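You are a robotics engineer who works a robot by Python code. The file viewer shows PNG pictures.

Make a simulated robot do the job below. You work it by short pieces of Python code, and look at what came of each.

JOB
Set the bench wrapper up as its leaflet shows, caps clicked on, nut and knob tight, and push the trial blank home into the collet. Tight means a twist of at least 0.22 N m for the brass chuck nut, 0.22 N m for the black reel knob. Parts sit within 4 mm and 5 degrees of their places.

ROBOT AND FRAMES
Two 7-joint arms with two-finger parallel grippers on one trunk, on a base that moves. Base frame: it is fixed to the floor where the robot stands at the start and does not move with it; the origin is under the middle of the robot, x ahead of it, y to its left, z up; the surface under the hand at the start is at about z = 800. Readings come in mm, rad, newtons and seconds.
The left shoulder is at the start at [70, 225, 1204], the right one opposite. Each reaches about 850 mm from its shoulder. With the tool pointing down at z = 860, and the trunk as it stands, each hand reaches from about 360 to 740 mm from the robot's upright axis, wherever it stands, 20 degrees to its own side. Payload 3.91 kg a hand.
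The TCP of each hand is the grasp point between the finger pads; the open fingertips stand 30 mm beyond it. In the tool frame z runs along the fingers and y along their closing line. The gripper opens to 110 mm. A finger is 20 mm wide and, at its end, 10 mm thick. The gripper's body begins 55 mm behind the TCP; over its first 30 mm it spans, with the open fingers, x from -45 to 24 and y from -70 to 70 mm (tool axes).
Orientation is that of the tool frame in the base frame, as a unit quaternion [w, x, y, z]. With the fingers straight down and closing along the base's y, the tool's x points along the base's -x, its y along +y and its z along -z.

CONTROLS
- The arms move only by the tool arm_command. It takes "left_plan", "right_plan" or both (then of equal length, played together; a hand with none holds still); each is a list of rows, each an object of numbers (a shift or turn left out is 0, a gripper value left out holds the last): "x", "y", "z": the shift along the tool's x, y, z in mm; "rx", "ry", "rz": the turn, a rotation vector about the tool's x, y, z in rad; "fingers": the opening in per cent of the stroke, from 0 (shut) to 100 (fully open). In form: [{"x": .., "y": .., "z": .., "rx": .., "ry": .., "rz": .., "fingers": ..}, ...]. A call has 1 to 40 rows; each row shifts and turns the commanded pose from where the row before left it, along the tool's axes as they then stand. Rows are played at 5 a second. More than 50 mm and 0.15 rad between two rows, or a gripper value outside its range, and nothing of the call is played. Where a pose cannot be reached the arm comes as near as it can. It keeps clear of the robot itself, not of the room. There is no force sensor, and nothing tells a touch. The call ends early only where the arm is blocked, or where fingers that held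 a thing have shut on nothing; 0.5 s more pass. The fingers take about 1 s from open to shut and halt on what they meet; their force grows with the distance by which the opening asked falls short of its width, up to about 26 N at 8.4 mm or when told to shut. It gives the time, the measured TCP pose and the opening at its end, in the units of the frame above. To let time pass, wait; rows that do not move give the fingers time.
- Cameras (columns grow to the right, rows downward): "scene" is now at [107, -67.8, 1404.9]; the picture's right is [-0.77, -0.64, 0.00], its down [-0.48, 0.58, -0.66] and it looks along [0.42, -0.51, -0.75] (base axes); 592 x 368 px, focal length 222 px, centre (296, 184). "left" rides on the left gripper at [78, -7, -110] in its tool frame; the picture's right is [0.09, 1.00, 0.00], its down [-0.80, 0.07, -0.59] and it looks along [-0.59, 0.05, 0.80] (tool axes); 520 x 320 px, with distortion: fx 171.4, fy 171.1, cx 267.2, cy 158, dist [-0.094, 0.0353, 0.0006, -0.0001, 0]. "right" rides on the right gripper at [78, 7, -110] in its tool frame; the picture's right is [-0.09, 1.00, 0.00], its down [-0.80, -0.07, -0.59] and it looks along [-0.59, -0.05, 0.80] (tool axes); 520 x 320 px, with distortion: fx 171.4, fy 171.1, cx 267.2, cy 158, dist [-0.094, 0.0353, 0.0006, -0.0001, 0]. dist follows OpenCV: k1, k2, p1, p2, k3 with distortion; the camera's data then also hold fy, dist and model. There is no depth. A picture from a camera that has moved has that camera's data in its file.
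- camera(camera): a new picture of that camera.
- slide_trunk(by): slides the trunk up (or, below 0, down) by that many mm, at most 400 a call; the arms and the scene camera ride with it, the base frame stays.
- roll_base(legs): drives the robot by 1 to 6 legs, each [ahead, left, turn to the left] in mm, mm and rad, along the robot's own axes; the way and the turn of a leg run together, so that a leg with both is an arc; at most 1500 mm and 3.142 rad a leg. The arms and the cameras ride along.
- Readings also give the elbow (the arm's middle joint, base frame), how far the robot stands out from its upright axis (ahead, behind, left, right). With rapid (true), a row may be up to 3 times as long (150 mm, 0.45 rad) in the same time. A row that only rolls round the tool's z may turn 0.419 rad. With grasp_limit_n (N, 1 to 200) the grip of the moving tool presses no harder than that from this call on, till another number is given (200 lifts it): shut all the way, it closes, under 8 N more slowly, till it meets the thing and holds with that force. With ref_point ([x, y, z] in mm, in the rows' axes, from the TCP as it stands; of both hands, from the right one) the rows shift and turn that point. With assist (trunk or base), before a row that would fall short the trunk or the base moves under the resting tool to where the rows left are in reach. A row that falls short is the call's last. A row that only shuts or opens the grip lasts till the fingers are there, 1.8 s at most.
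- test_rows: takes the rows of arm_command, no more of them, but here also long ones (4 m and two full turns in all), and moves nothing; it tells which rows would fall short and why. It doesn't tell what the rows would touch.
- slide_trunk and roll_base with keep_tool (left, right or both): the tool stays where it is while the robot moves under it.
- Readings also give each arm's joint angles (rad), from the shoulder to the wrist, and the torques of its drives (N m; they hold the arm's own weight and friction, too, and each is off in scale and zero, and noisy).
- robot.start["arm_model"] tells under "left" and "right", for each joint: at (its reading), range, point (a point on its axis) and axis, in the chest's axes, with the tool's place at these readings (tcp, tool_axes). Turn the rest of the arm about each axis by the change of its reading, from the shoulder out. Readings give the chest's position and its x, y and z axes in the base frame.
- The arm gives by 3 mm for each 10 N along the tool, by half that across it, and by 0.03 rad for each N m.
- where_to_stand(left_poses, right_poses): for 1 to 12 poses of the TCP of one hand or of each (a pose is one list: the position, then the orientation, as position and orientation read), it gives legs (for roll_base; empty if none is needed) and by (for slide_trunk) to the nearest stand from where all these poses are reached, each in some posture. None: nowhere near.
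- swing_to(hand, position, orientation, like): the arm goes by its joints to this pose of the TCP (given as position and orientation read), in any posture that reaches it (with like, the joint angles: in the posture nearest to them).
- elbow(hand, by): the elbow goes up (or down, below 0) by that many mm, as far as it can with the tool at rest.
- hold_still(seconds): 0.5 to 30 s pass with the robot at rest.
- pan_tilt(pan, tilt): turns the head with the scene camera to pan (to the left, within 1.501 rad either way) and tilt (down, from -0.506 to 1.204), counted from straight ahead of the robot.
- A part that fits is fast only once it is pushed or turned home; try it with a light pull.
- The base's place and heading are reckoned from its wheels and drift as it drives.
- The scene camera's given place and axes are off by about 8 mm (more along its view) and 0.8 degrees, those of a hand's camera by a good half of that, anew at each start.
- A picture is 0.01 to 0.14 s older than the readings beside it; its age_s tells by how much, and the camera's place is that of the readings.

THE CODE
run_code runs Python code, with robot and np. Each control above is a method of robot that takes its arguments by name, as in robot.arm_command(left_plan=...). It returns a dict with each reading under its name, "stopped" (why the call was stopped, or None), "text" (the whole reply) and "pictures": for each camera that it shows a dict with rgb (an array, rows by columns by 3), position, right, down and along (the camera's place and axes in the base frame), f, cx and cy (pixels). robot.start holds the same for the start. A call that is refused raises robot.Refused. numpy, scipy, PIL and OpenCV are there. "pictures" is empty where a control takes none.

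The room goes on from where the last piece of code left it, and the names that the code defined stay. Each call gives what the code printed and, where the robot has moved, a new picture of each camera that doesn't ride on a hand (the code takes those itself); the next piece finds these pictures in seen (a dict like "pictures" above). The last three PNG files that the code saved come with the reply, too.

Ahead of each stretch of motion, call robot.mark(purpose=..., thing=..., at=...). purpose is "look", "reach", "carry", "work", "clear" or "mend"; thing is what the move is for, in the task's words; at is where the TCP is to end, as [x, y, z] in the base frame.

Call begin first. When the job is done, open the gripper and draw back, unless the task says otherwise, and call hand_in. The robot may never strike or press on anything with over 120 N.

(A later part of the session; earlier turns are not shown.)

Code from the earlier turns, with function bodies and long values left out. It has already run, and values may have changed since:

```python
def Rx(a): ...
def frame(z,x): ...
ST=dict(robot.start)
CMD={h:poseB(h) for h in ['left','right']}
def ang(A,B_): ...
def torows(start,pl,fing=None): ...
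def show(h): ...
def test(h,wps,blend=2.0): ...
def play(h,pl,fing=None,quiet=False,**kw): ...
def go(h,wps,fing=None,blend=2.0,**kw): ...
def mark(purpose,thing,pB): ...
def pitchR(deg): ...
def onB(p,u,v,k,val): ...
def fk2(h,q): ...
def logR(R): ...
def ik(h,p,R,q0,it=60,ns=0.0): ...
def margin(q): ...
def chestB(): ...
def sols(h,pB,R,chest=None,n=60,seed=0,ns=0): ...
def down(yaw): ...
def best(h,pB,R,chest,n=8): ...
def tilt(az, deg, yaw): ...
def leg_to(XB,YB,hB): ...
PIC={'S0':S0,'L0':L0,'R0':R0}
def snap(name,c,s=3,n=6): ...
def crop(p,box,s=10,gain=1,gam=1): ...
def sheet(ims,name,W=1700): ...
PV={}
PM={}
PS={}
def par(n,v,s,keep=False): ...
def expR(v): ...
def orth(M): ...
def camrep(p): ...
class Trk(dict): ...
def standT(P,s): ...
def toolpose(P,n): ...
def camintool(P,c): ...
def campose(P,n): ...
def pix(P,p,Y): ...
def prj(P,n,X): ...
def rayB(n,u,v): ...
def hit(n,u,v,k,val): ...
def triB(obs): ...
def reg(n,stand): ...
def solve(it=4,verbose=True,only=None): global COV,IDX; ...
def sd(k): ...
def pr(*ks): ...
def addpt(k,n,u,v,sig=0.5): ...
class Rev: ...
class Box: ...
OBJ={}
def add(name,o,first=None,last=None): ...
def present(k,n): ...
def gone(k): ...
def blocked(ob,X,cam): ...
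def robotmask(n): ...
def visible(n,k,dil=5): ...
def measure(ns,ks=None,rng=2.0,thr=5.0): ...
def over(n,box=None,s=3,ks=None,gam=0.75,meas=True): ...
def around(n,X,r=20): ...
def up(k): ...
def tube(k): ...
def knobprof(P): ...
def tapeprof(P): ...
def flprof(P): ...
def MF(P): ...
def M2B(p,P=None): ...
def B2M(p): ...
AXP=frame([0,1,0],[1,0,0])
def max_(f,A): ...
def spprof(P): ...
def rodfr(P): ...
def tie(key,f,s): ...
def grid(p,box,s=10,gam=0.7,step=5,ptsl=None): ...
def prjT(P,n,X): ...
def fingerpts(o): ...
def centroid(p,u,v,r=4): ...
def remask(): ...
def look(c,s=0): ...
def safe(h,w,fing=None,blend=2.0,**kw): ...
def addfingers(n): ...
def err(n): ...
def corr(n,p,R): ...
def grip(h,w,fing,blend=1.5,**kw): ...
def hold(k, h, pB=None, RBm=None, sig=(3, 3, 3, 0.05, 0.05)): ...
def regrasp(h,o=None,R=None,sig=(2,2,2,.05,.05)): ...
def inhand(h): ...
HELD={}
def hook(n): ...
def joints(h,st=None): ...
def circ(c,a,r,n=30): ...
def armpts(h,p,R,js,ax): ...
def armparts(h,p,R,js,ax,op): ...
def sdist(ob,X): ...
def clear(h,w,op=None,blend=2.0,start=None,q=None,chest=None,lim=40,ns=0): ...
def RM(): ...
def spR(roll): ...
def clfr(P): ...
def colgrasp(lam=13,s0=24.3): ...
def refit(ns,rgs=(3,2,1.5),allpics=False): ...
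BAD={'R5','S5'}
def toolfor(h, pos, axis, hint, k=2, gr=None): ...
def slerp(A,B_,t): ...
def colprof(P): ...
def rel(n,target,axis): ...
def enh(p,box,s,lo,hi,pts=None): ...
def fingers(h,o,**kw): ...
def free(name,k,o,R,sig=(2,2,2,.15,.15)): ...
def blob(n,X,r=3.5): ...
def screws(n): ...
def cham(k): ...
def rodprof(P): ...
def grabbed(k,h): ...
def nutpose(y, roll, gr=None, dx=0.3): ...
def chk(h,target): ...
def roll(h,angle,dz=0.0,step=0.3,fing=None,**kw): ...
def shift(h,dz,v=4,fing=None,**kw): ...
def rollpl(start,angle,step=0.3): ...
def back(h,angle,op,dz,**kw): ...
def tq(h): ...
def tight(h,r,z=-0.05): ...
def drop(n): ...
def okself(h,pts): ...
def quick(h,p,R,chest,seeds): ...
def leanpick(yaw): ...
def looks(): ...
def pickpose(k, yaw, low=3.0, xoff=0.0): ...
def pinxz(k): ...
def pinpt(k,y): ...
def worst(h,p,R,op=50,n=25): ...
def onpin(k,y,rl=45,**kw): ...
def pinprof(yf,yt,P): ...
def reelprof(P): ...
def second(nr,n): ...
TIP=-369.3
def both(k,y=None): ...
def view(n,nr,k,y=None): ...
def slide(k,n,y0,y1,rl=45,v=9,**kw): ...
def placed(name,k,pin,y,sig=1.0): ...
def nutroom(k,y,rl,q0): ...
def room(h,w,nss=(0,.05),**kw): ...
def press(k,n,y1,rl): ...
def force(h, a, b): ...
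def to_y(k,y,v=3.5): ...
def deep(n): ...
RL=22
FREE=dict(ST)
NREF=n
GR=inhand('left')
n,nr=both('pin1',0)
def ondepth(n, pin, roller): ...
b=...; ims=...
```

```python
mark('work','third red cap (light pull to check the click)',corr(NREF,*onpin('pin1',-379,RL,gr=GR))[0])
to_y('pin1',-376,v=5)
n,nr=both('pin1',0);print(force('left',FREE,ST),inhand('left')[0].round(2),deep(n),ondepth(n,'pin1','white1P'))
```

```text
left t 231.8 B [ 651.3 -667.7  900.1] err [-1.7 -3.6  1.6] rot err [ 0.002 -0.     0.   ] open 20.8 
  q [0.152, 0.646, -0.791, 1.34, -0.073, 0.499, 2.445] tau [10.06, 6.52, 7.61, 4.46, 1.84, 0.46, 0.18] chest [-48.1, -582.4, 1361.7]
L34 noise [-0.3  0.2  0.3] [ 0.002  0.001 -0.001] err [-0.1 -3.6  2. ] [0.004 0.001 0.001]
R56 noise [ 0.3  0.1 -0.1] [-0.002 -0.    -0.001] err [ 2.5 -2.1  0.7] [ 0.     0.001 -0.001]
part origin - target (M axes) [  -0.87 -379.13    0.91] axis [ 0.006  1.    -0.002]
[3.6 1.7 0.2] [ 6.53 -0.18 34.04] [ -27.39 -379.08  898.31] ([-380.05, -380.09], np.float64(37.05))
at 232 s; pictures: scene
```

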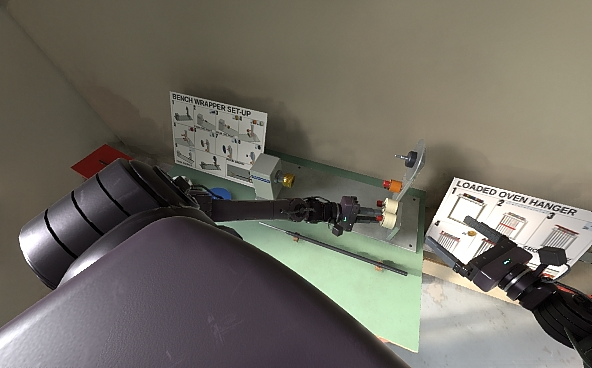

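```python
GR1=GR
pn,Rn=corr(NREF,*onpin('pin1',-380.5,RL,gr=GR));pn=pn+[.7,0,-.7]
placed('cap1P','cap1','pin1',-380.1,1.0)
gone('cap2P');free('cap2L','cap2',pinpt('pin2',-375.5)+[0,0,0.5],RM()@Rx(-.12)@AXP,sig=(.7,2,1,.1,.1))
pe,Re=corr('L26',*onpin('pin2',-375.5+21,42,gr=GR))
w=[(pn+[0,22,1],Rn,10),(pn+[8,26,3],Rn,10),(pe,Re,18,.1)]
st=CMD['left'];CMD['left']=(pn,Rn);m=room('left',w,op=36);CMD['left']=st;print(m,pe)
if m>10:
    mark('clear','third red cap',pn+[0,22,1])
    play('left',[(pn,Rn),(pn,Rn)],{1:36},quiet=True)
    mark('mend','second red cap, which came loose on the rear steady pin',pe)
    safe('left',w,blend=1.5)
    n,nr=both('pin2');pr('y_cap1P','q_cap2L');print(B2M(PV['q_cap2L'][:3]))
    b=around(nr,pinpt('pin2',-375),42)
    sheet([over(n,(190,55,380,190),5),crop(PIC[n],(190,55,380,190),5,1,.75),over(nr,b,7,meas=False),crop(PIC[nr],b,7,1,.75)],'b.png',1950)
```

```text
9 rows; end q [ 0.3   0.66 -0.75  1.18 -0.33  0.53  2.75] least margin (np.float64(0.25), 8, 7) 
   {'fing-white1P': (7.7, 0), 'fing-cap1P': (7.8, 0), 'fing-cap2L': (10.4, 7), 'body-plate': (13.2, 0), 'fing-pin1': (14.3, 0), 'fing-white2P': (16.7, 0), 'fing-pin2': (22.1, 7), 'body-table': (23.1, 0), 'wrist-nut2': (26.0, 8)}
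9 rows; end q [ 0.22  0.5  -0.39  1.12 -0.68  0.42  2.46] least margin (np.float64(0.53), 7, 7) 
   {'fing-white1P': (7.7, 0), 'fing-cap1P': (7.8, 0), 'fing-cap2L': (10.4, 7), 'body-plate': (13.2, 0), 'fing-pin1': (14.3, 0), 'wrist-nut2': (15.2, 8), 'fing-white2P': (16.7, 0), 'fing-pin2': (22.1, 7), 'body-table': (23.1, 0)}
13.2 [ 706.599 -643.653  899.657]
left t 235.1 B [ 705.6 -643.   901. ] err [-1.   0.7  1.3] rot err [ 0.002 -0.     0.003] open 36.1 
  q [0.283, 0.651, -0.705, 1.201, -0.363, 0.508, 2.724] tau [11.06, 4.95, 6.15, 4.66, 0.9, 0.82, 0.12] chest [-46.3, -581.6, 1361.7]
L35 noise [-0.2 -0.1  0.8] [0.001 0.001 0.   ] err [1.6 0.  2.2] [0.001 0.001 0.006]
R57 noise [-0.2 -0.2 -0. ] [0.001 0.    0.   ] err [ 2.5 -0.3  0.8] [0.001 0.    0.001]
y_cap1P [   0.07 -379.98    0.59] +- [0.09 0.3  0.18]
q_cap2L [ 712.32 -697.57  897.13    0.08   -0.09] +- [0.28 0.35 0.24 0.03 0.03]
[  26.836 -374.316  897.129]
at 235 s; pictures: scene, b.png
```

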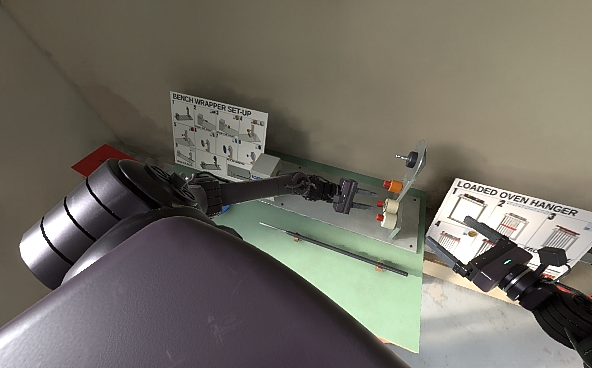

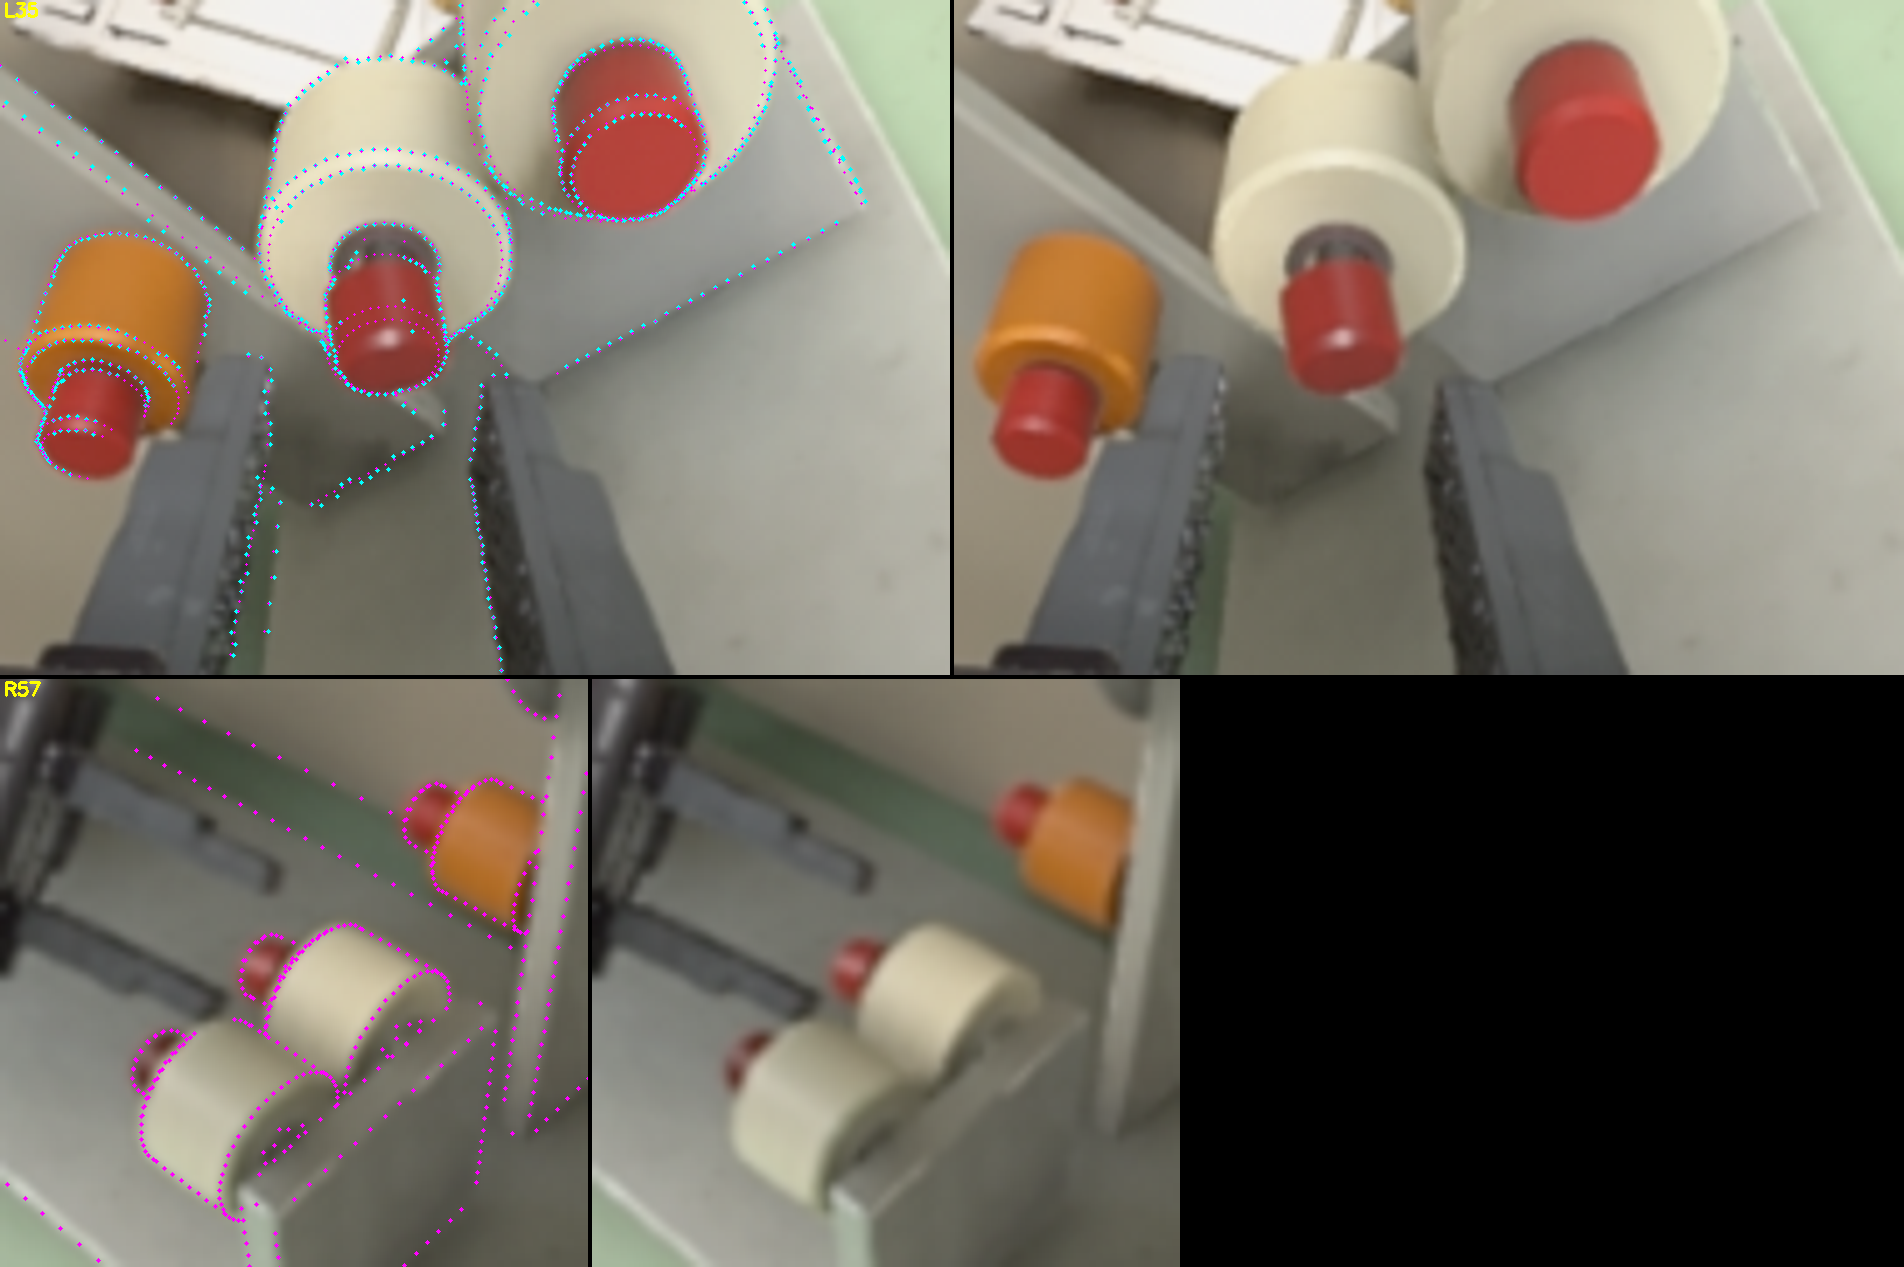

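```python
RL=42
pg,Rg=corr('L35',*onpin('pin2',-375.3,RL,gr=GR1));pg=pg+[0,0,-.8]
mark('mend','grip the loose second red cap',pg)
grip('left',[(pg,Rg,9)],0)
hold('cap2L','left',sig=(2,.5,2,.1,.1))
g,G=inhand('left');print(g.round(2),G[:,2].round(3))
a=G[:,2].copy();a[1]=0;regrasp('left',g*[1,0,1],frame(a,[1,0,0]),sig=(1.5,.4,1.5,.06,.06))
n,nr=both('pin2',0);print(inhand('left')[0].round(2),inhand('left')[1][:,2].round(3));view(n,nr,'pin2')
```

```text
left t 236.9 B [ 707.5 -665.9  900.2] err [ 1.1 -1.5  2. ] rot err [ 0.002  0.003 -0.002] open 21.2 
  q [0.318, 0.604, -0.721, 1.166, -0.372, 0.489, 2.716] tau [11.34, 5.09, 5.85, 5.22, 0.74, 0.93, 0.14] chest [-46.1, -581.8, 1361.6]
[ 6.97  0.3  31.45] [-0.306  0.086 -0.948]
L36 noise [-0.2  0.6 -0.3] [0.001 0.    0.001] err [2.4 0.1 1.8] [0.001 0.005 0.003]
R58 noise [-0.1  0.1 -0.1] [0.001 0.001 0.   ] err [ 2.6 -0.3  0.6] [ 0.001 -0.     0.001]
part origin - target (M axes) [   0.07 -373.63   -0.66] axis [-0.02   0.999  0.029]
[ 6.6  -0.14 32.26] [-0.309 -0.008 -0.951]
at 237 s; pictures: scene, b.png
```

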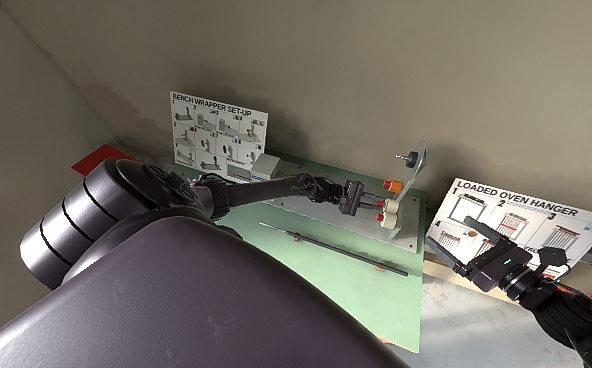

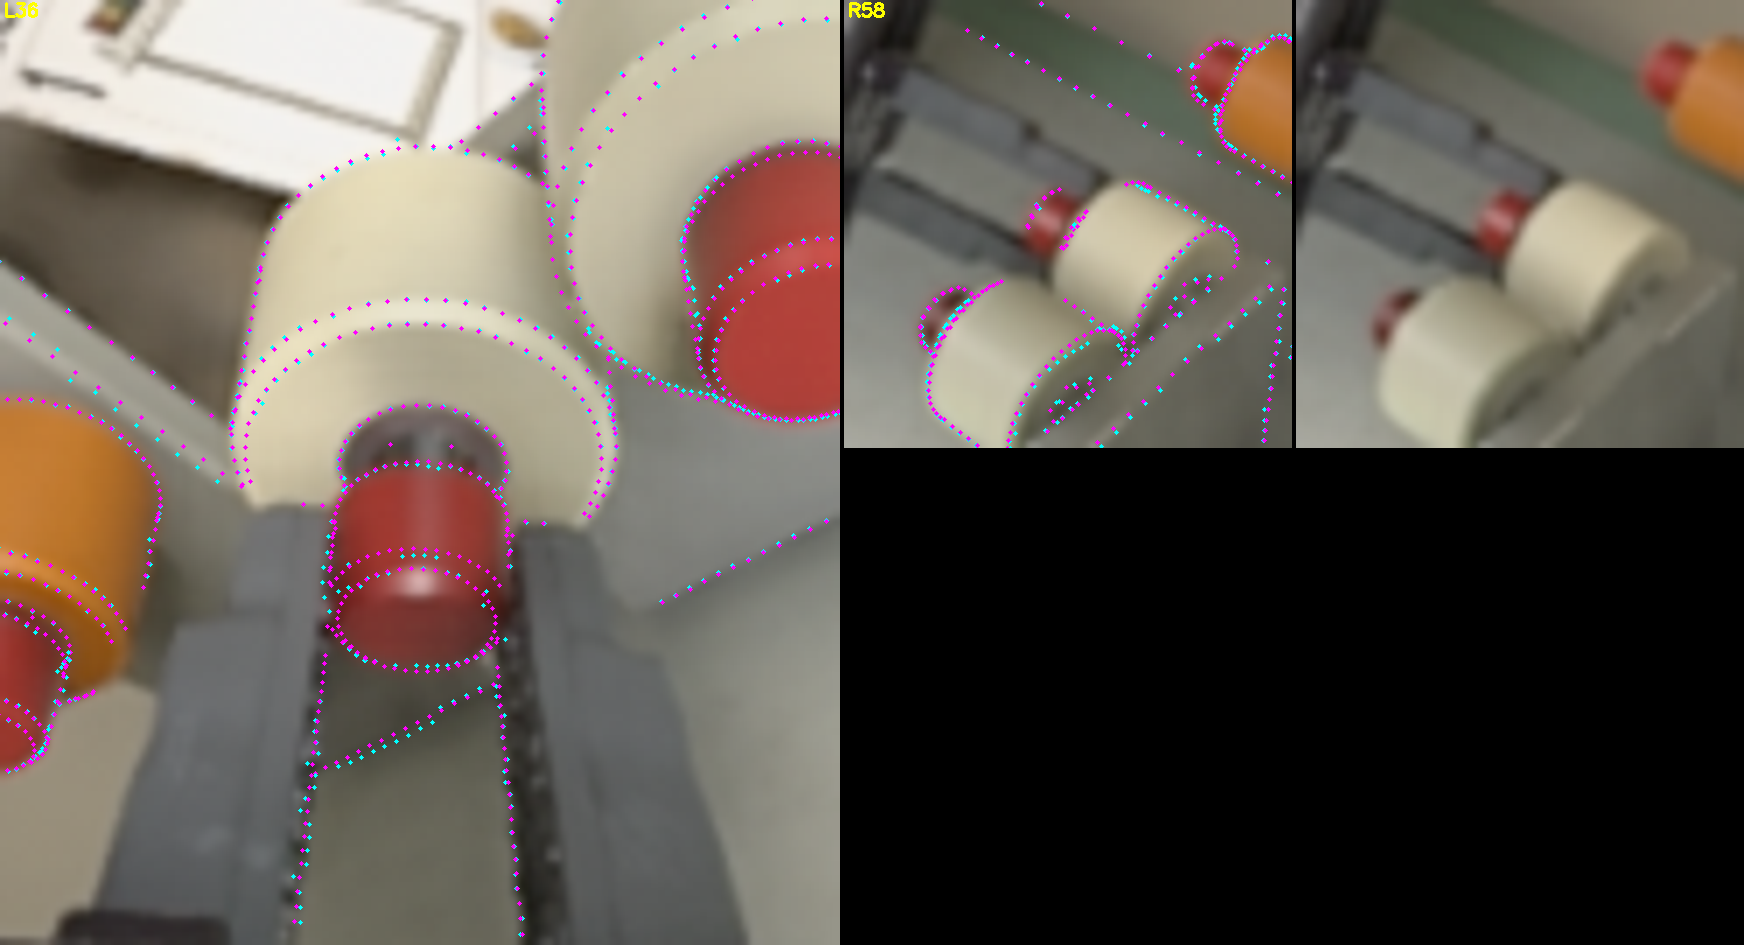

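```python
H=HELD['left'];g=H['g'];print(PV[g],PM[g],PS[g])
PS[g][:]=[3,.4,3,.02,.3]
g0,G0=inhand('left');c0=g0+G0[:,2]*8
for s in(1,-1):
    v=PV[g].copy();v[4]+=s*0.21;G=H['R']@expR([v[3],v[4],0])
    if G[0,2]>G0[0,2]: v[:3]=c0-G[:,2]*8;best_=v
PV[g][:]=best_;PM[g][:]=best_
refit([n,nr],(1.5,1.2,1.0));rel(n,pinpt('pin2',0),None);print(inhand('left')[0].round(2),inhand('left')[1][:,2].round(3));pr(g)
b=(240,105,290,160);br=around(nr,pinpt('pin2',-368),14)
sheet([over(n,b,14),crop(PIC[n],b,14,1,.7),over(nr,br,16),crop(PIC[nr],br,16,1,.7)],'a.png',1900)
```

```text
[ 6.6   -0.138 32.255 -0.008 -0.002] [ 6.97   0.    31.449  0.     0.   ] [1.5  0.4  1.5  0.06 0.06]
L36 noise [-0.2  0.6 -0.3] [0.001 0.    0.001] err [2.4 0.1 1.8] [0.001 0.005 0.003]
R58 noise [-0.   0.1 -0.1] [0.001 0.001 0.   ] err [ 2.6 -0.3  0.6] [ 0.001 -0.     0.001]
part origin - target (M axes) [   0.26 -373.84   -0.81] axis [-0.022  0.999  0.028]
[ 6.44 -0.17 32.55] [-0.309 -0.006 -0.951]
g_cap2L104 [ 6.44 -0.17 32.55 -0.01 -0.  ] +- [0.33 0.18 0.53 0.02 0.01]
at 237 s; pictures: a.png
```

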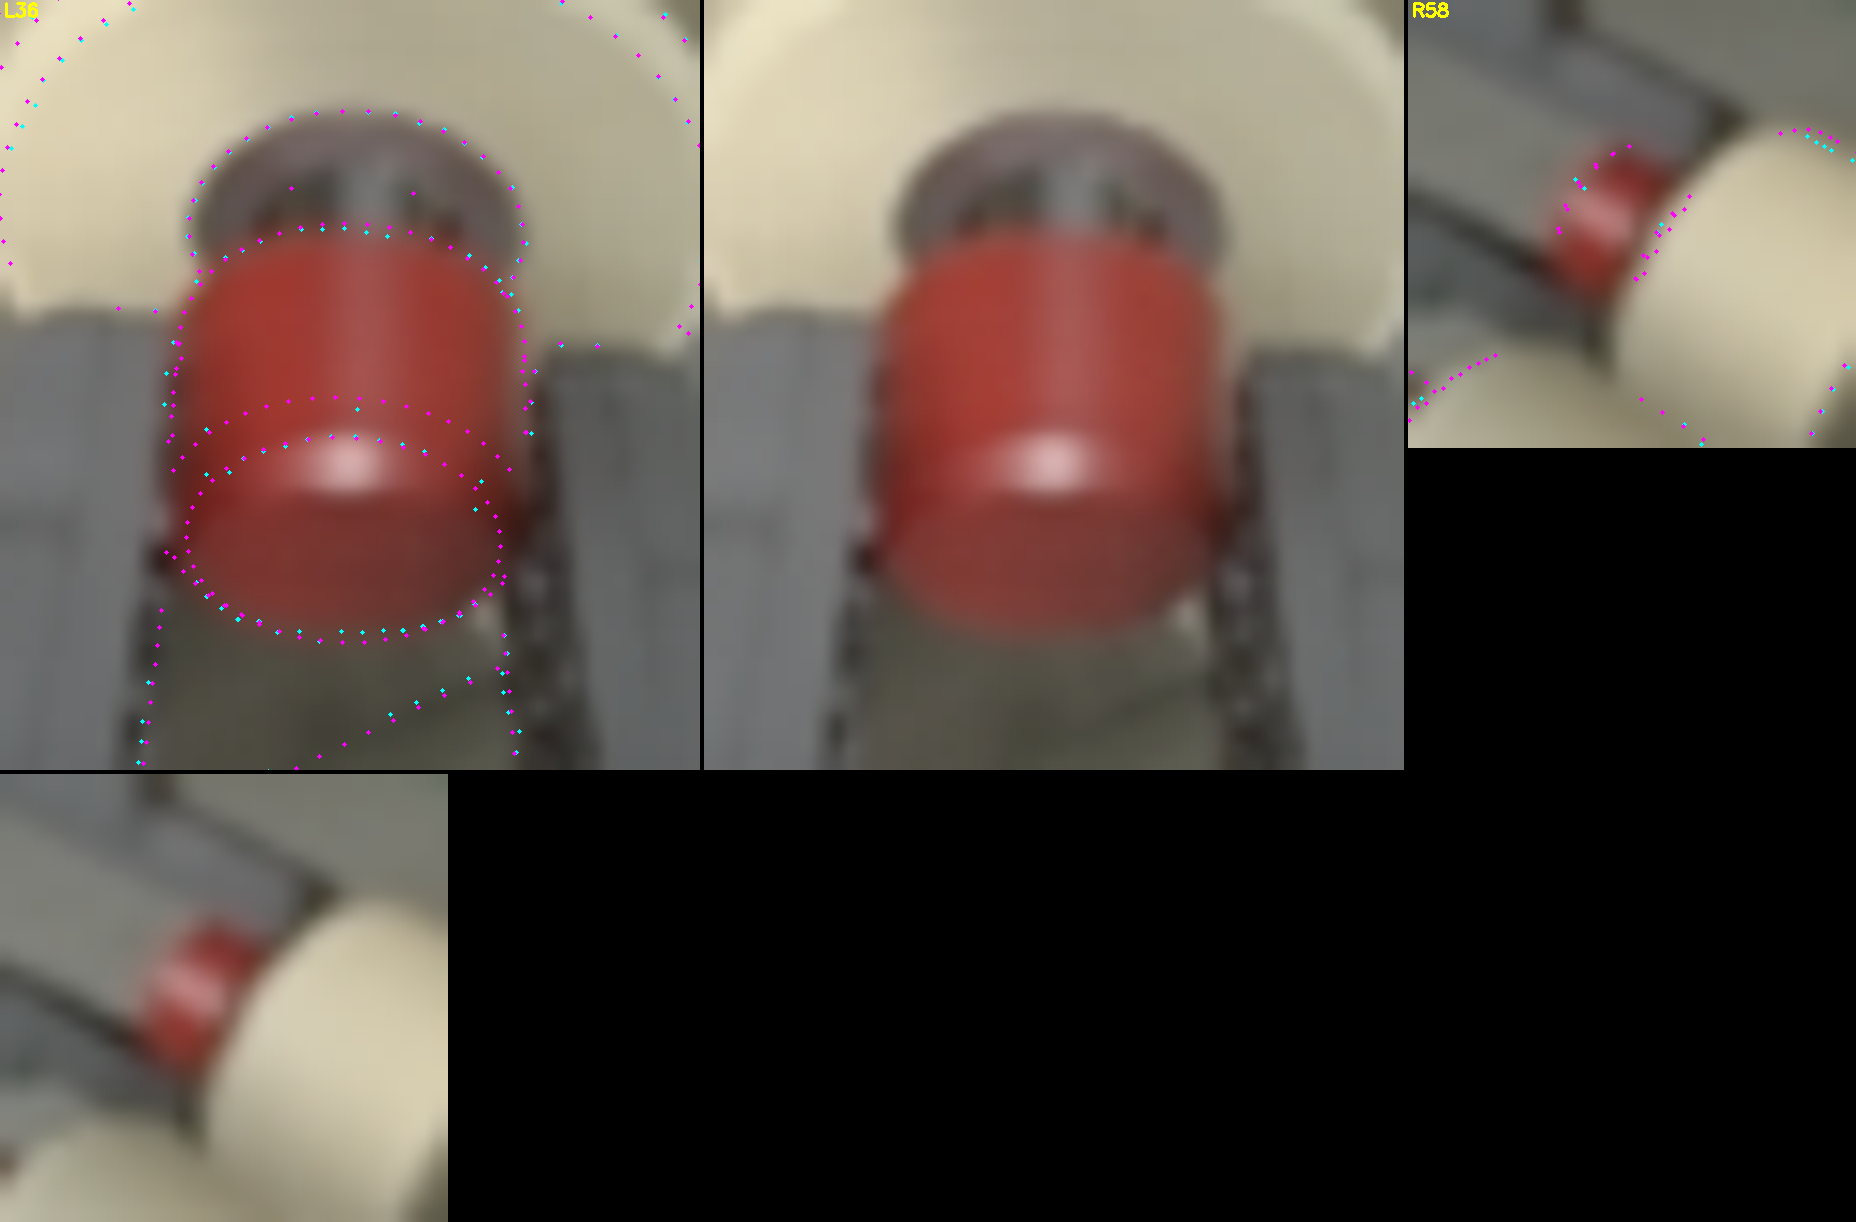

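```python
g0,G0=inhand('left');c0=g0+G0[:,2]*8
for s in(1,-1):
    v=PV[g].copy();v[4]+=s*0.24;G=H['R']@expR([v[3],v[4],0])
    if G[0,2]<G0[0,2]: v[:3]=c0-G[:,2]*8;best_=v
PV[g][:]=best_;PM[g][:]=best_
refit([n,nr],(1.5,1.2,1.0));rel(n,pinpt('pin2',0),None);print(inhand('left')[0].round(2),inhand('left')[1][:,2].round(3));pr(g)
sheet([over(n,b,14),crop(PIC[n],b,14,1,.7),over(nr,br,16)],'a.png',1900)
```

```text
L36 noise [-0.2  0.6 -0.3] [0.001 0.    0.001] err [2.4 0.1 1.8] [0.001 0.005 0.003]
R58 noise [-0.   0.  -0.1] [0.001 0.001 0.   ] err [ 2.6 -0.3  0.6] [ 0.001 -0.     0.001]
part origin - target (M axes) [  -2.08 -372.08    1.54] axis [ 0.111  0.987 -0.114]
[ 8.95 -0.33 29.77] [-0.487  0.01  -0.873]
g_cap2L104 [ 8.95 -0.33 29.77  0.01 -0.2 ] +- [0.48 0.2  0.81 0.01 0.01]
at 237 s; pictures: a.png
```

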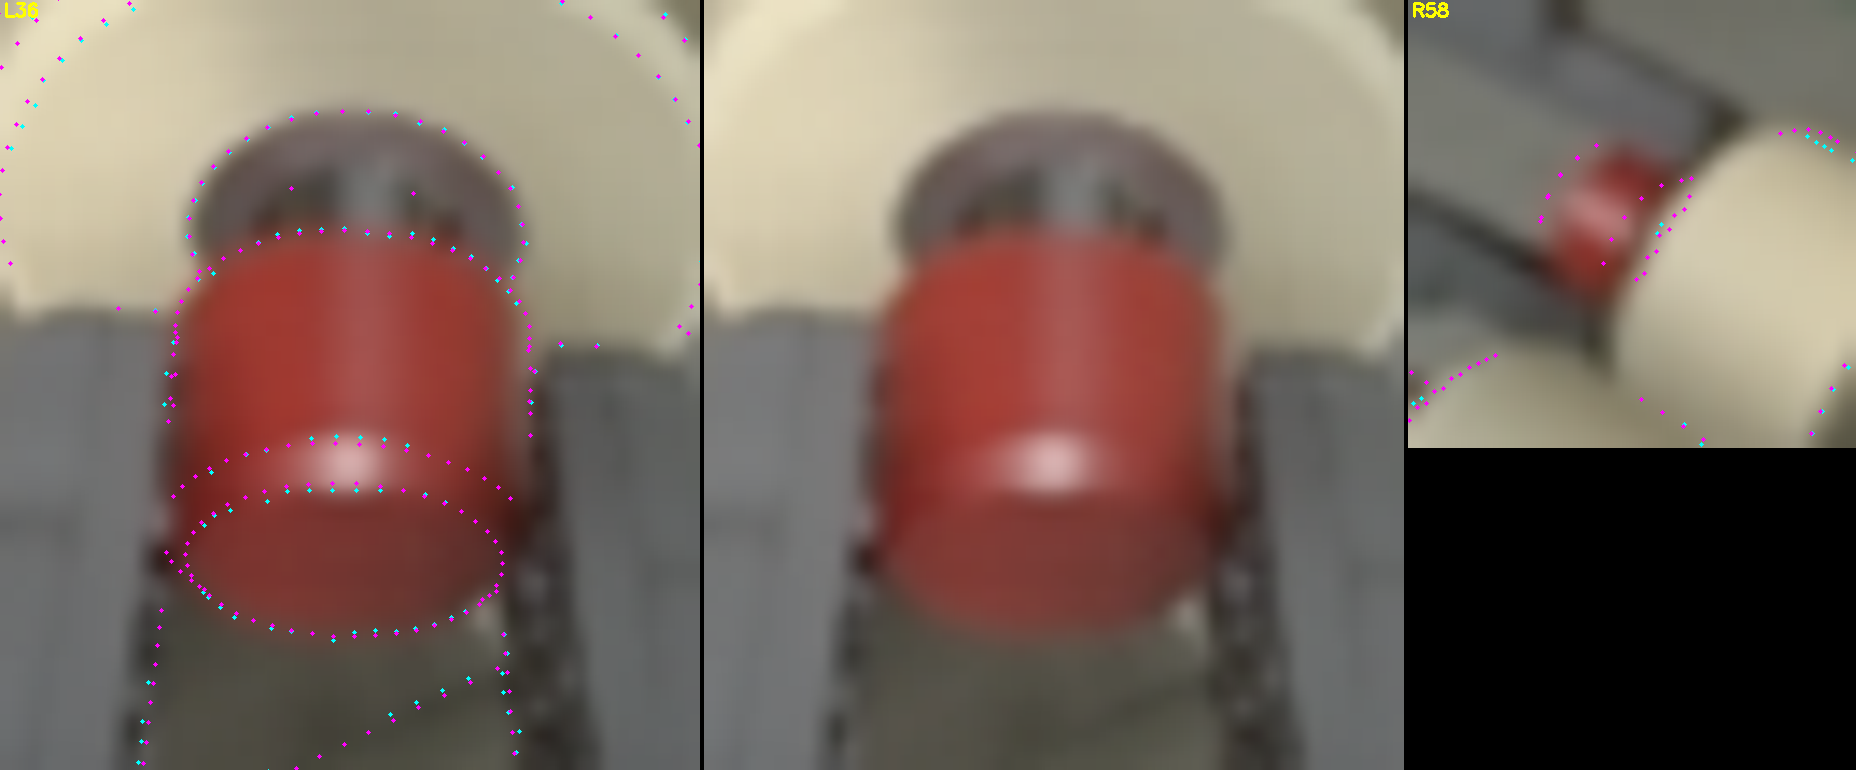

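```python
def lat36(P):
    o,R=OBJ['h_L36'].fr(P);m=(o+R[:,2]*2.5-M2B([P['pins'][0],0,P['pins'][1]],P))@MF(P)[1];return m[[0,2]]-[-.3,0]
tie('onpin36',lat36,0.3)
refit([n,nr],(1.2,1.0));rel(n,pinpt('pin2',0),None);print(inhand('left')[0].round(2),inhand('left')[1][:,2].round(3))
pe,Re=corr(n,*onpin('pin2',TIP+7,RL));p0,R0=CMD['left']
w=[(pe,Re,4,.06)]
m=room('left',w);print(m)
if m>10:
    mark('mend','lift the second red cap clear of its pin and level it',pe)
    safe('left',w,blend=1)
    n,nr=both('pin2');print(inhand('left')[0].round(2),inhand('left')[1][:,2].round(3))
    br=around(nr,pinpt('pin2',-360),14)
    sheet([over(n,(230,85,300,160),10),crop(PIC[n],(230,85,300,160),10,1,.7),over(nr,br,16)],'a.png',1900)
```

```text
L36 noise [-0.2  0.6 -0.3] [0.001 0.    0.001] err [2.4 0.1 1.8] [0.001 0.005 0.003]
R58 noise [-0.   0.1 -0.1] [0.001 0.001 0.   ] err [ 2.6 -0.3  0.6] [ 0.001 -0.     0.001]
part origin - target (M axes) [  -0.79 -373.5     0.31] axis [ 0.1    0.989 -0.105]
[ 7.78 -0.29 31.69] [-0.474  0.01  -0.88 ]
5 rows; end q [ 0.22  0.65 -0.68  1.33 -0.3   0.27  2.74] least margin (np.float64(0.26), 3, 7) 
   {'part-pin2': (-2.3, 0), 'fing-pin2': (5.9, 0), 'part-white2P': (9.1, 0), 'fing-white2P': (11.3, 0), 'fing-white1P': (18.0, 0), 'body-plate': (20.2, 0), 'part-white1P': (20.3, 0), 'fing-cap1P': (24.3, 0)}
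5 rows; end q [ 0.13  0.48 -0.36  1.3  -0.55  0.19  2.5 ] least margin (np.float64(0.35), 0, 7) 
   {'part-pin2': (-2.3, 0), 'fing-pin2': (5.9, 0), 'part-white2P': (9.1, 0), 'fing-white2P': (11.3, 0), 'fing-white1P': (18.0, 0), 'body-plate': (20.2, 0), 'part-white1P': (20.3, 0), 'fing-cap1P': (24.3, 0)}
20.2
left t 238.0 B [ 703.3 -653.4  901.3] err [-0.7  0.6  0.1] rot err [-0.004  0.002  0.001] open 21.2 
  q [0.216, 0.648, -0.667, 1.335, -0.297, 0.276, 2.74] tau [10.62, 5.02, 6.38, 5.56, 1.05, 0.77, 0.1] chest [-46.4, -581.5, 1361.6]
L37 noise [ 0.  -0.2  0.5] [0.003 0.    0.001] err [1.2 0.7 0.6] [-0.002  0.001  0.007]
R59 noise [ 0.1  0.1 -0.1] [0.001 0.001 0.   ] err [ 2.6 -0.4  0.7] [0.001 0.    0.001]
part origin - target (M axes) [-1.    7.6  -1.07] axis [-0.003  1.    -0.012]
[ 7.84 -0.31 31.73] [-0.48   0.016 -0.877]
at 238 s; pictures: scene, a.png
```

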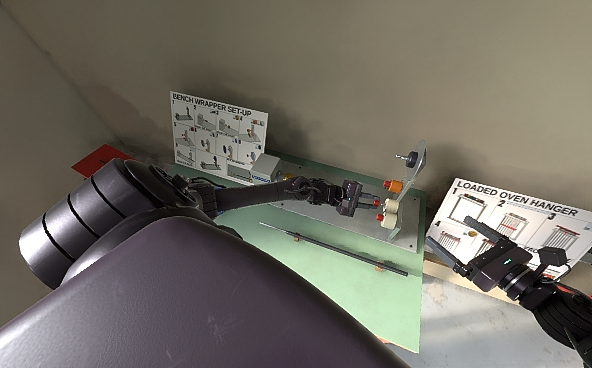

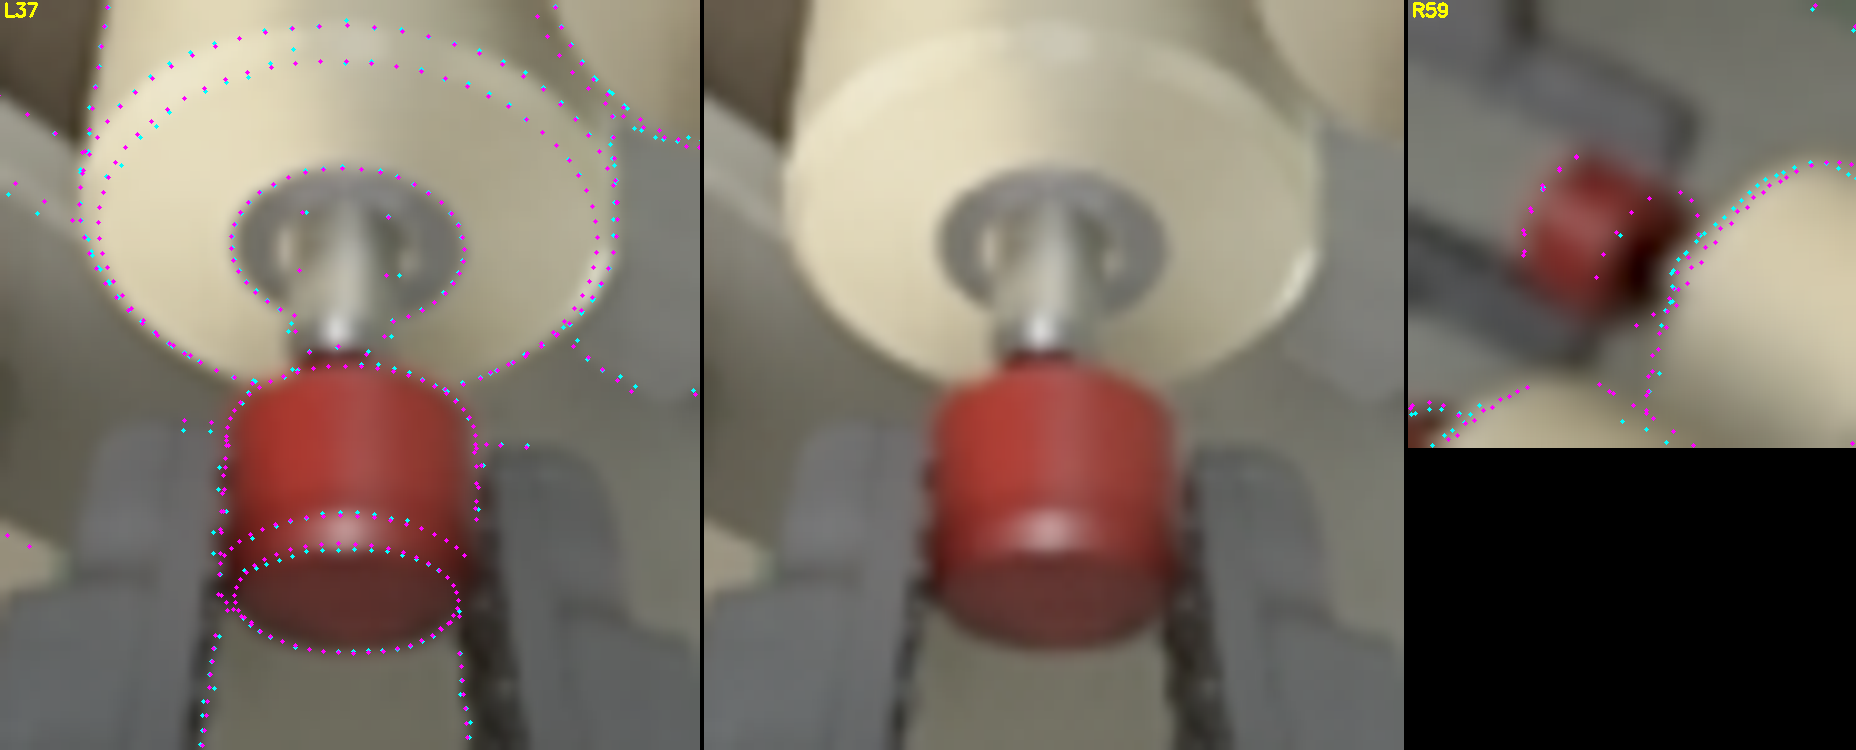

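```python
FREE=dict(ST);NREF=n;GR=inhand('left')
def at(y,d=(0,0,0)):
    p,R=corr(NREF,*onpin('pin2',y,RL,gr=GR));return p+np.array(d)+[-.3,0,-.5],R
mark('work','press the second red cap home on the rear steady pin',at(-380)[0])
go('left',[(*at(TIP+3),4),(*at(-379),3.5),(*at(-393,(-1.2,0,1.2)),3.5)],blend=1)
regrasp('left',*GR,sig=(.5,.3,.5,.02,.05))
n,nr=both('pin2',0);print(force('left',FREE,ST),inhand('left')[0].round(2),deep(n),ondepth(n,'pin2','white2P'))
br=around(nr,pinpt('pin2',-370),14)
sheet([over(n,(230,85,300,160),10),crop(PIC[n],(230,85,300,160),10,1,.7),over(nr,br,16)],'a.png',1900)
```

```text
left t 240.2 B [ 703.2 -672.8  903.3] err [-0.2 12.5 -0.1] rot err [0.005 0.002 0.005] open 21.0 
  q [0.253, 0.604, -0.681, 1.325, -0.311, 0.209, 2.73] tau [14.57, -5.65, 3.5, 10.5, 0.49, 1.93, 0.12] chest [-46.6, -576.2, 1360.8]
L38 noise [-0.2  0.2  0.5] [ 0.002 -0.     0.001] err [ 2.5 13.4  0.5] [0.007 0.001 0.011]
R60 noise [0.1 0.3 0.4] [ 0.    -0.    -0.001] err [3.1 3.6 1.5] [-0.002  0.     0.003]
part origin - target (M axes) [  -0.32 -380.06    0.36] axis [-0.002  1.     0.01 ]
[  4.1 -23.3  -4. ] [ 7.78 -0.25 31.51] [  26.4  -380.29  897.85] ([-380.39, -380.25], np.float64(37.05))
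at 240 s; pictures: scene, a.png
```

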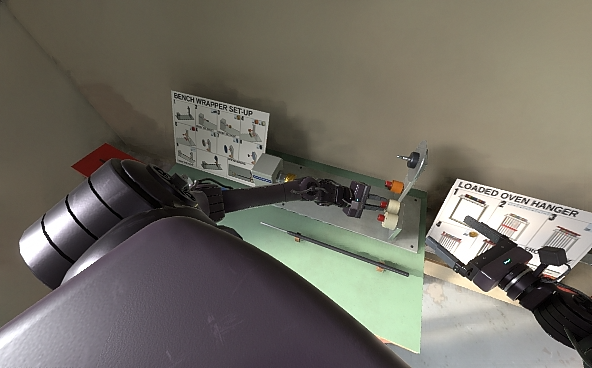

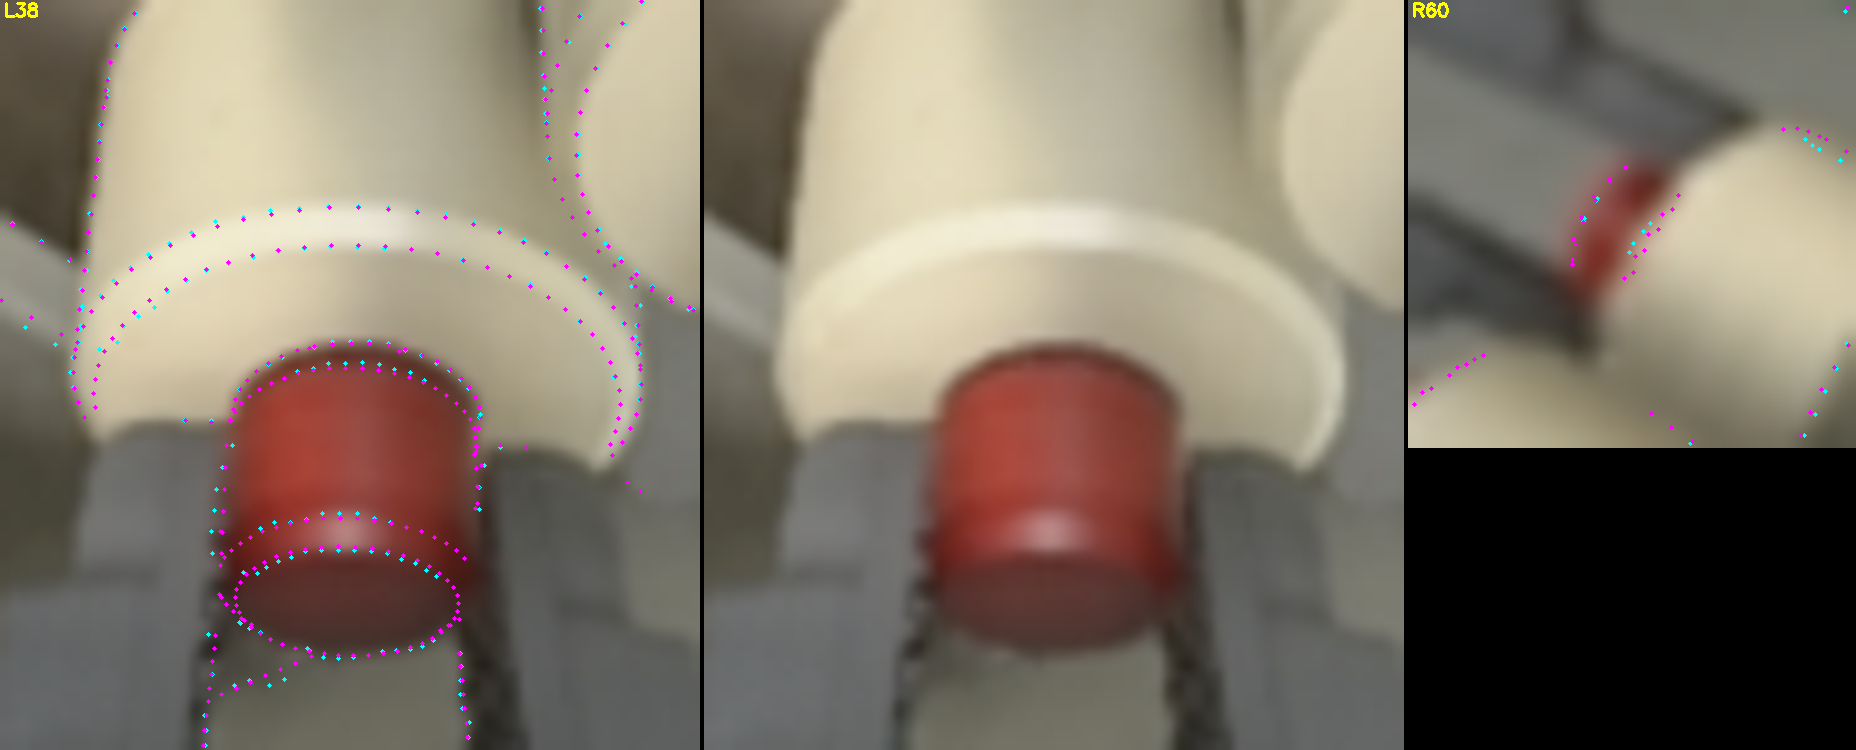

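```python
mark('work','second red cap (light pull to check the click)',at(-380)[0])
go('left',[(*at(-377.3),5)],blend=.3)
n,nr=both('pin2',0);print(force('left',FREE,ST),inhand('left')[0].round(2),deep(n),ondepth(n,'pin2','white2P'))
pr('tape','tape_xy','reel','studsh','flange','flange_xy','pad')
ims=[]
for k in PIC:
    if k[0] in'LS' and k not in BAD:
        u=prj(PV,k,np.r_[PV['tape_xy'],825][None])[0];c=campose(PV,k)
        d=(np.r_[PV['tape_xy'],825]-c[0])
        if 0<u[0]<520 and 0<u[1]<200 and d@c[1][:,2]>0 and np.linalg.norm(d)<450: print(k,u.round(),np.linalg.norm(d).round())
```

```text
left t 241.3 B [ 703.4 -672.8  903.2] err [-1.3 -3.1  1. ] rot err [0.    0.004 0.001] open 20.9 
  q [0.241, 0.614, -0.67, 1.328, -0.314, 0.23, 2.73] tau [11.41, 5.35, 6.69, 5.17, 1.16, 0.83, 0.1] chest [-48.3, -581.9, 1361.7]
L39 noise [0.4 1.  0.5] [ 0.001 -0.001  0.001] err [ 1.2 -2.2  1.6] [-0.     0.002  0.006]
R61 noise [-0.4  0.6 -0.2] [0.001 0.001 0.   ] err [ 2.4 -1.7  0.8] [ 0.001  0.001 -0.   ]
part origin - target (M axes) [  -0.48 -379.93    0.55] axis [0.002 1.    0.001]
[0.4 0.5 0.4] [ 7.84 -0.24 31.42] [  26.32 -380.21  897.99] ([-380.36, -380.22], np.float64(37.07))
tape [10.58 17.86 55.08 25.14] +- [0.12 0.09 0.07 0.1 ]
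tape_xy [568.73  64.68] +- [0.27 0.3 ]
reel [ 121.24 1034.49 -417.87   64.93    3.     24.86   18.44 -362.43    3.04] +- [0.09 0.13 0.2  0.04 1.   0.02 0.04 0.19 0.03]
studsh [ 3.6109 20.0801  2.5662] +- [0.03   0.0657 0.0237]
flange [10.28  2.93 64.99 19.13 16.31  5.61] +- [0.98 0.98 0.06 0.07 0.05 0.11]
flange_xy [ 567.03 -105.1 ] +- [0.22 0.24]
pad [ 9.64  0.63 29.86] +- [0.03 0.07 0.15]
L24 [450. 168.] 323.0
L25 [478. 187.] 312.0
L30 [297. 193.] 302.0
at 241 s; pictures: scene
```

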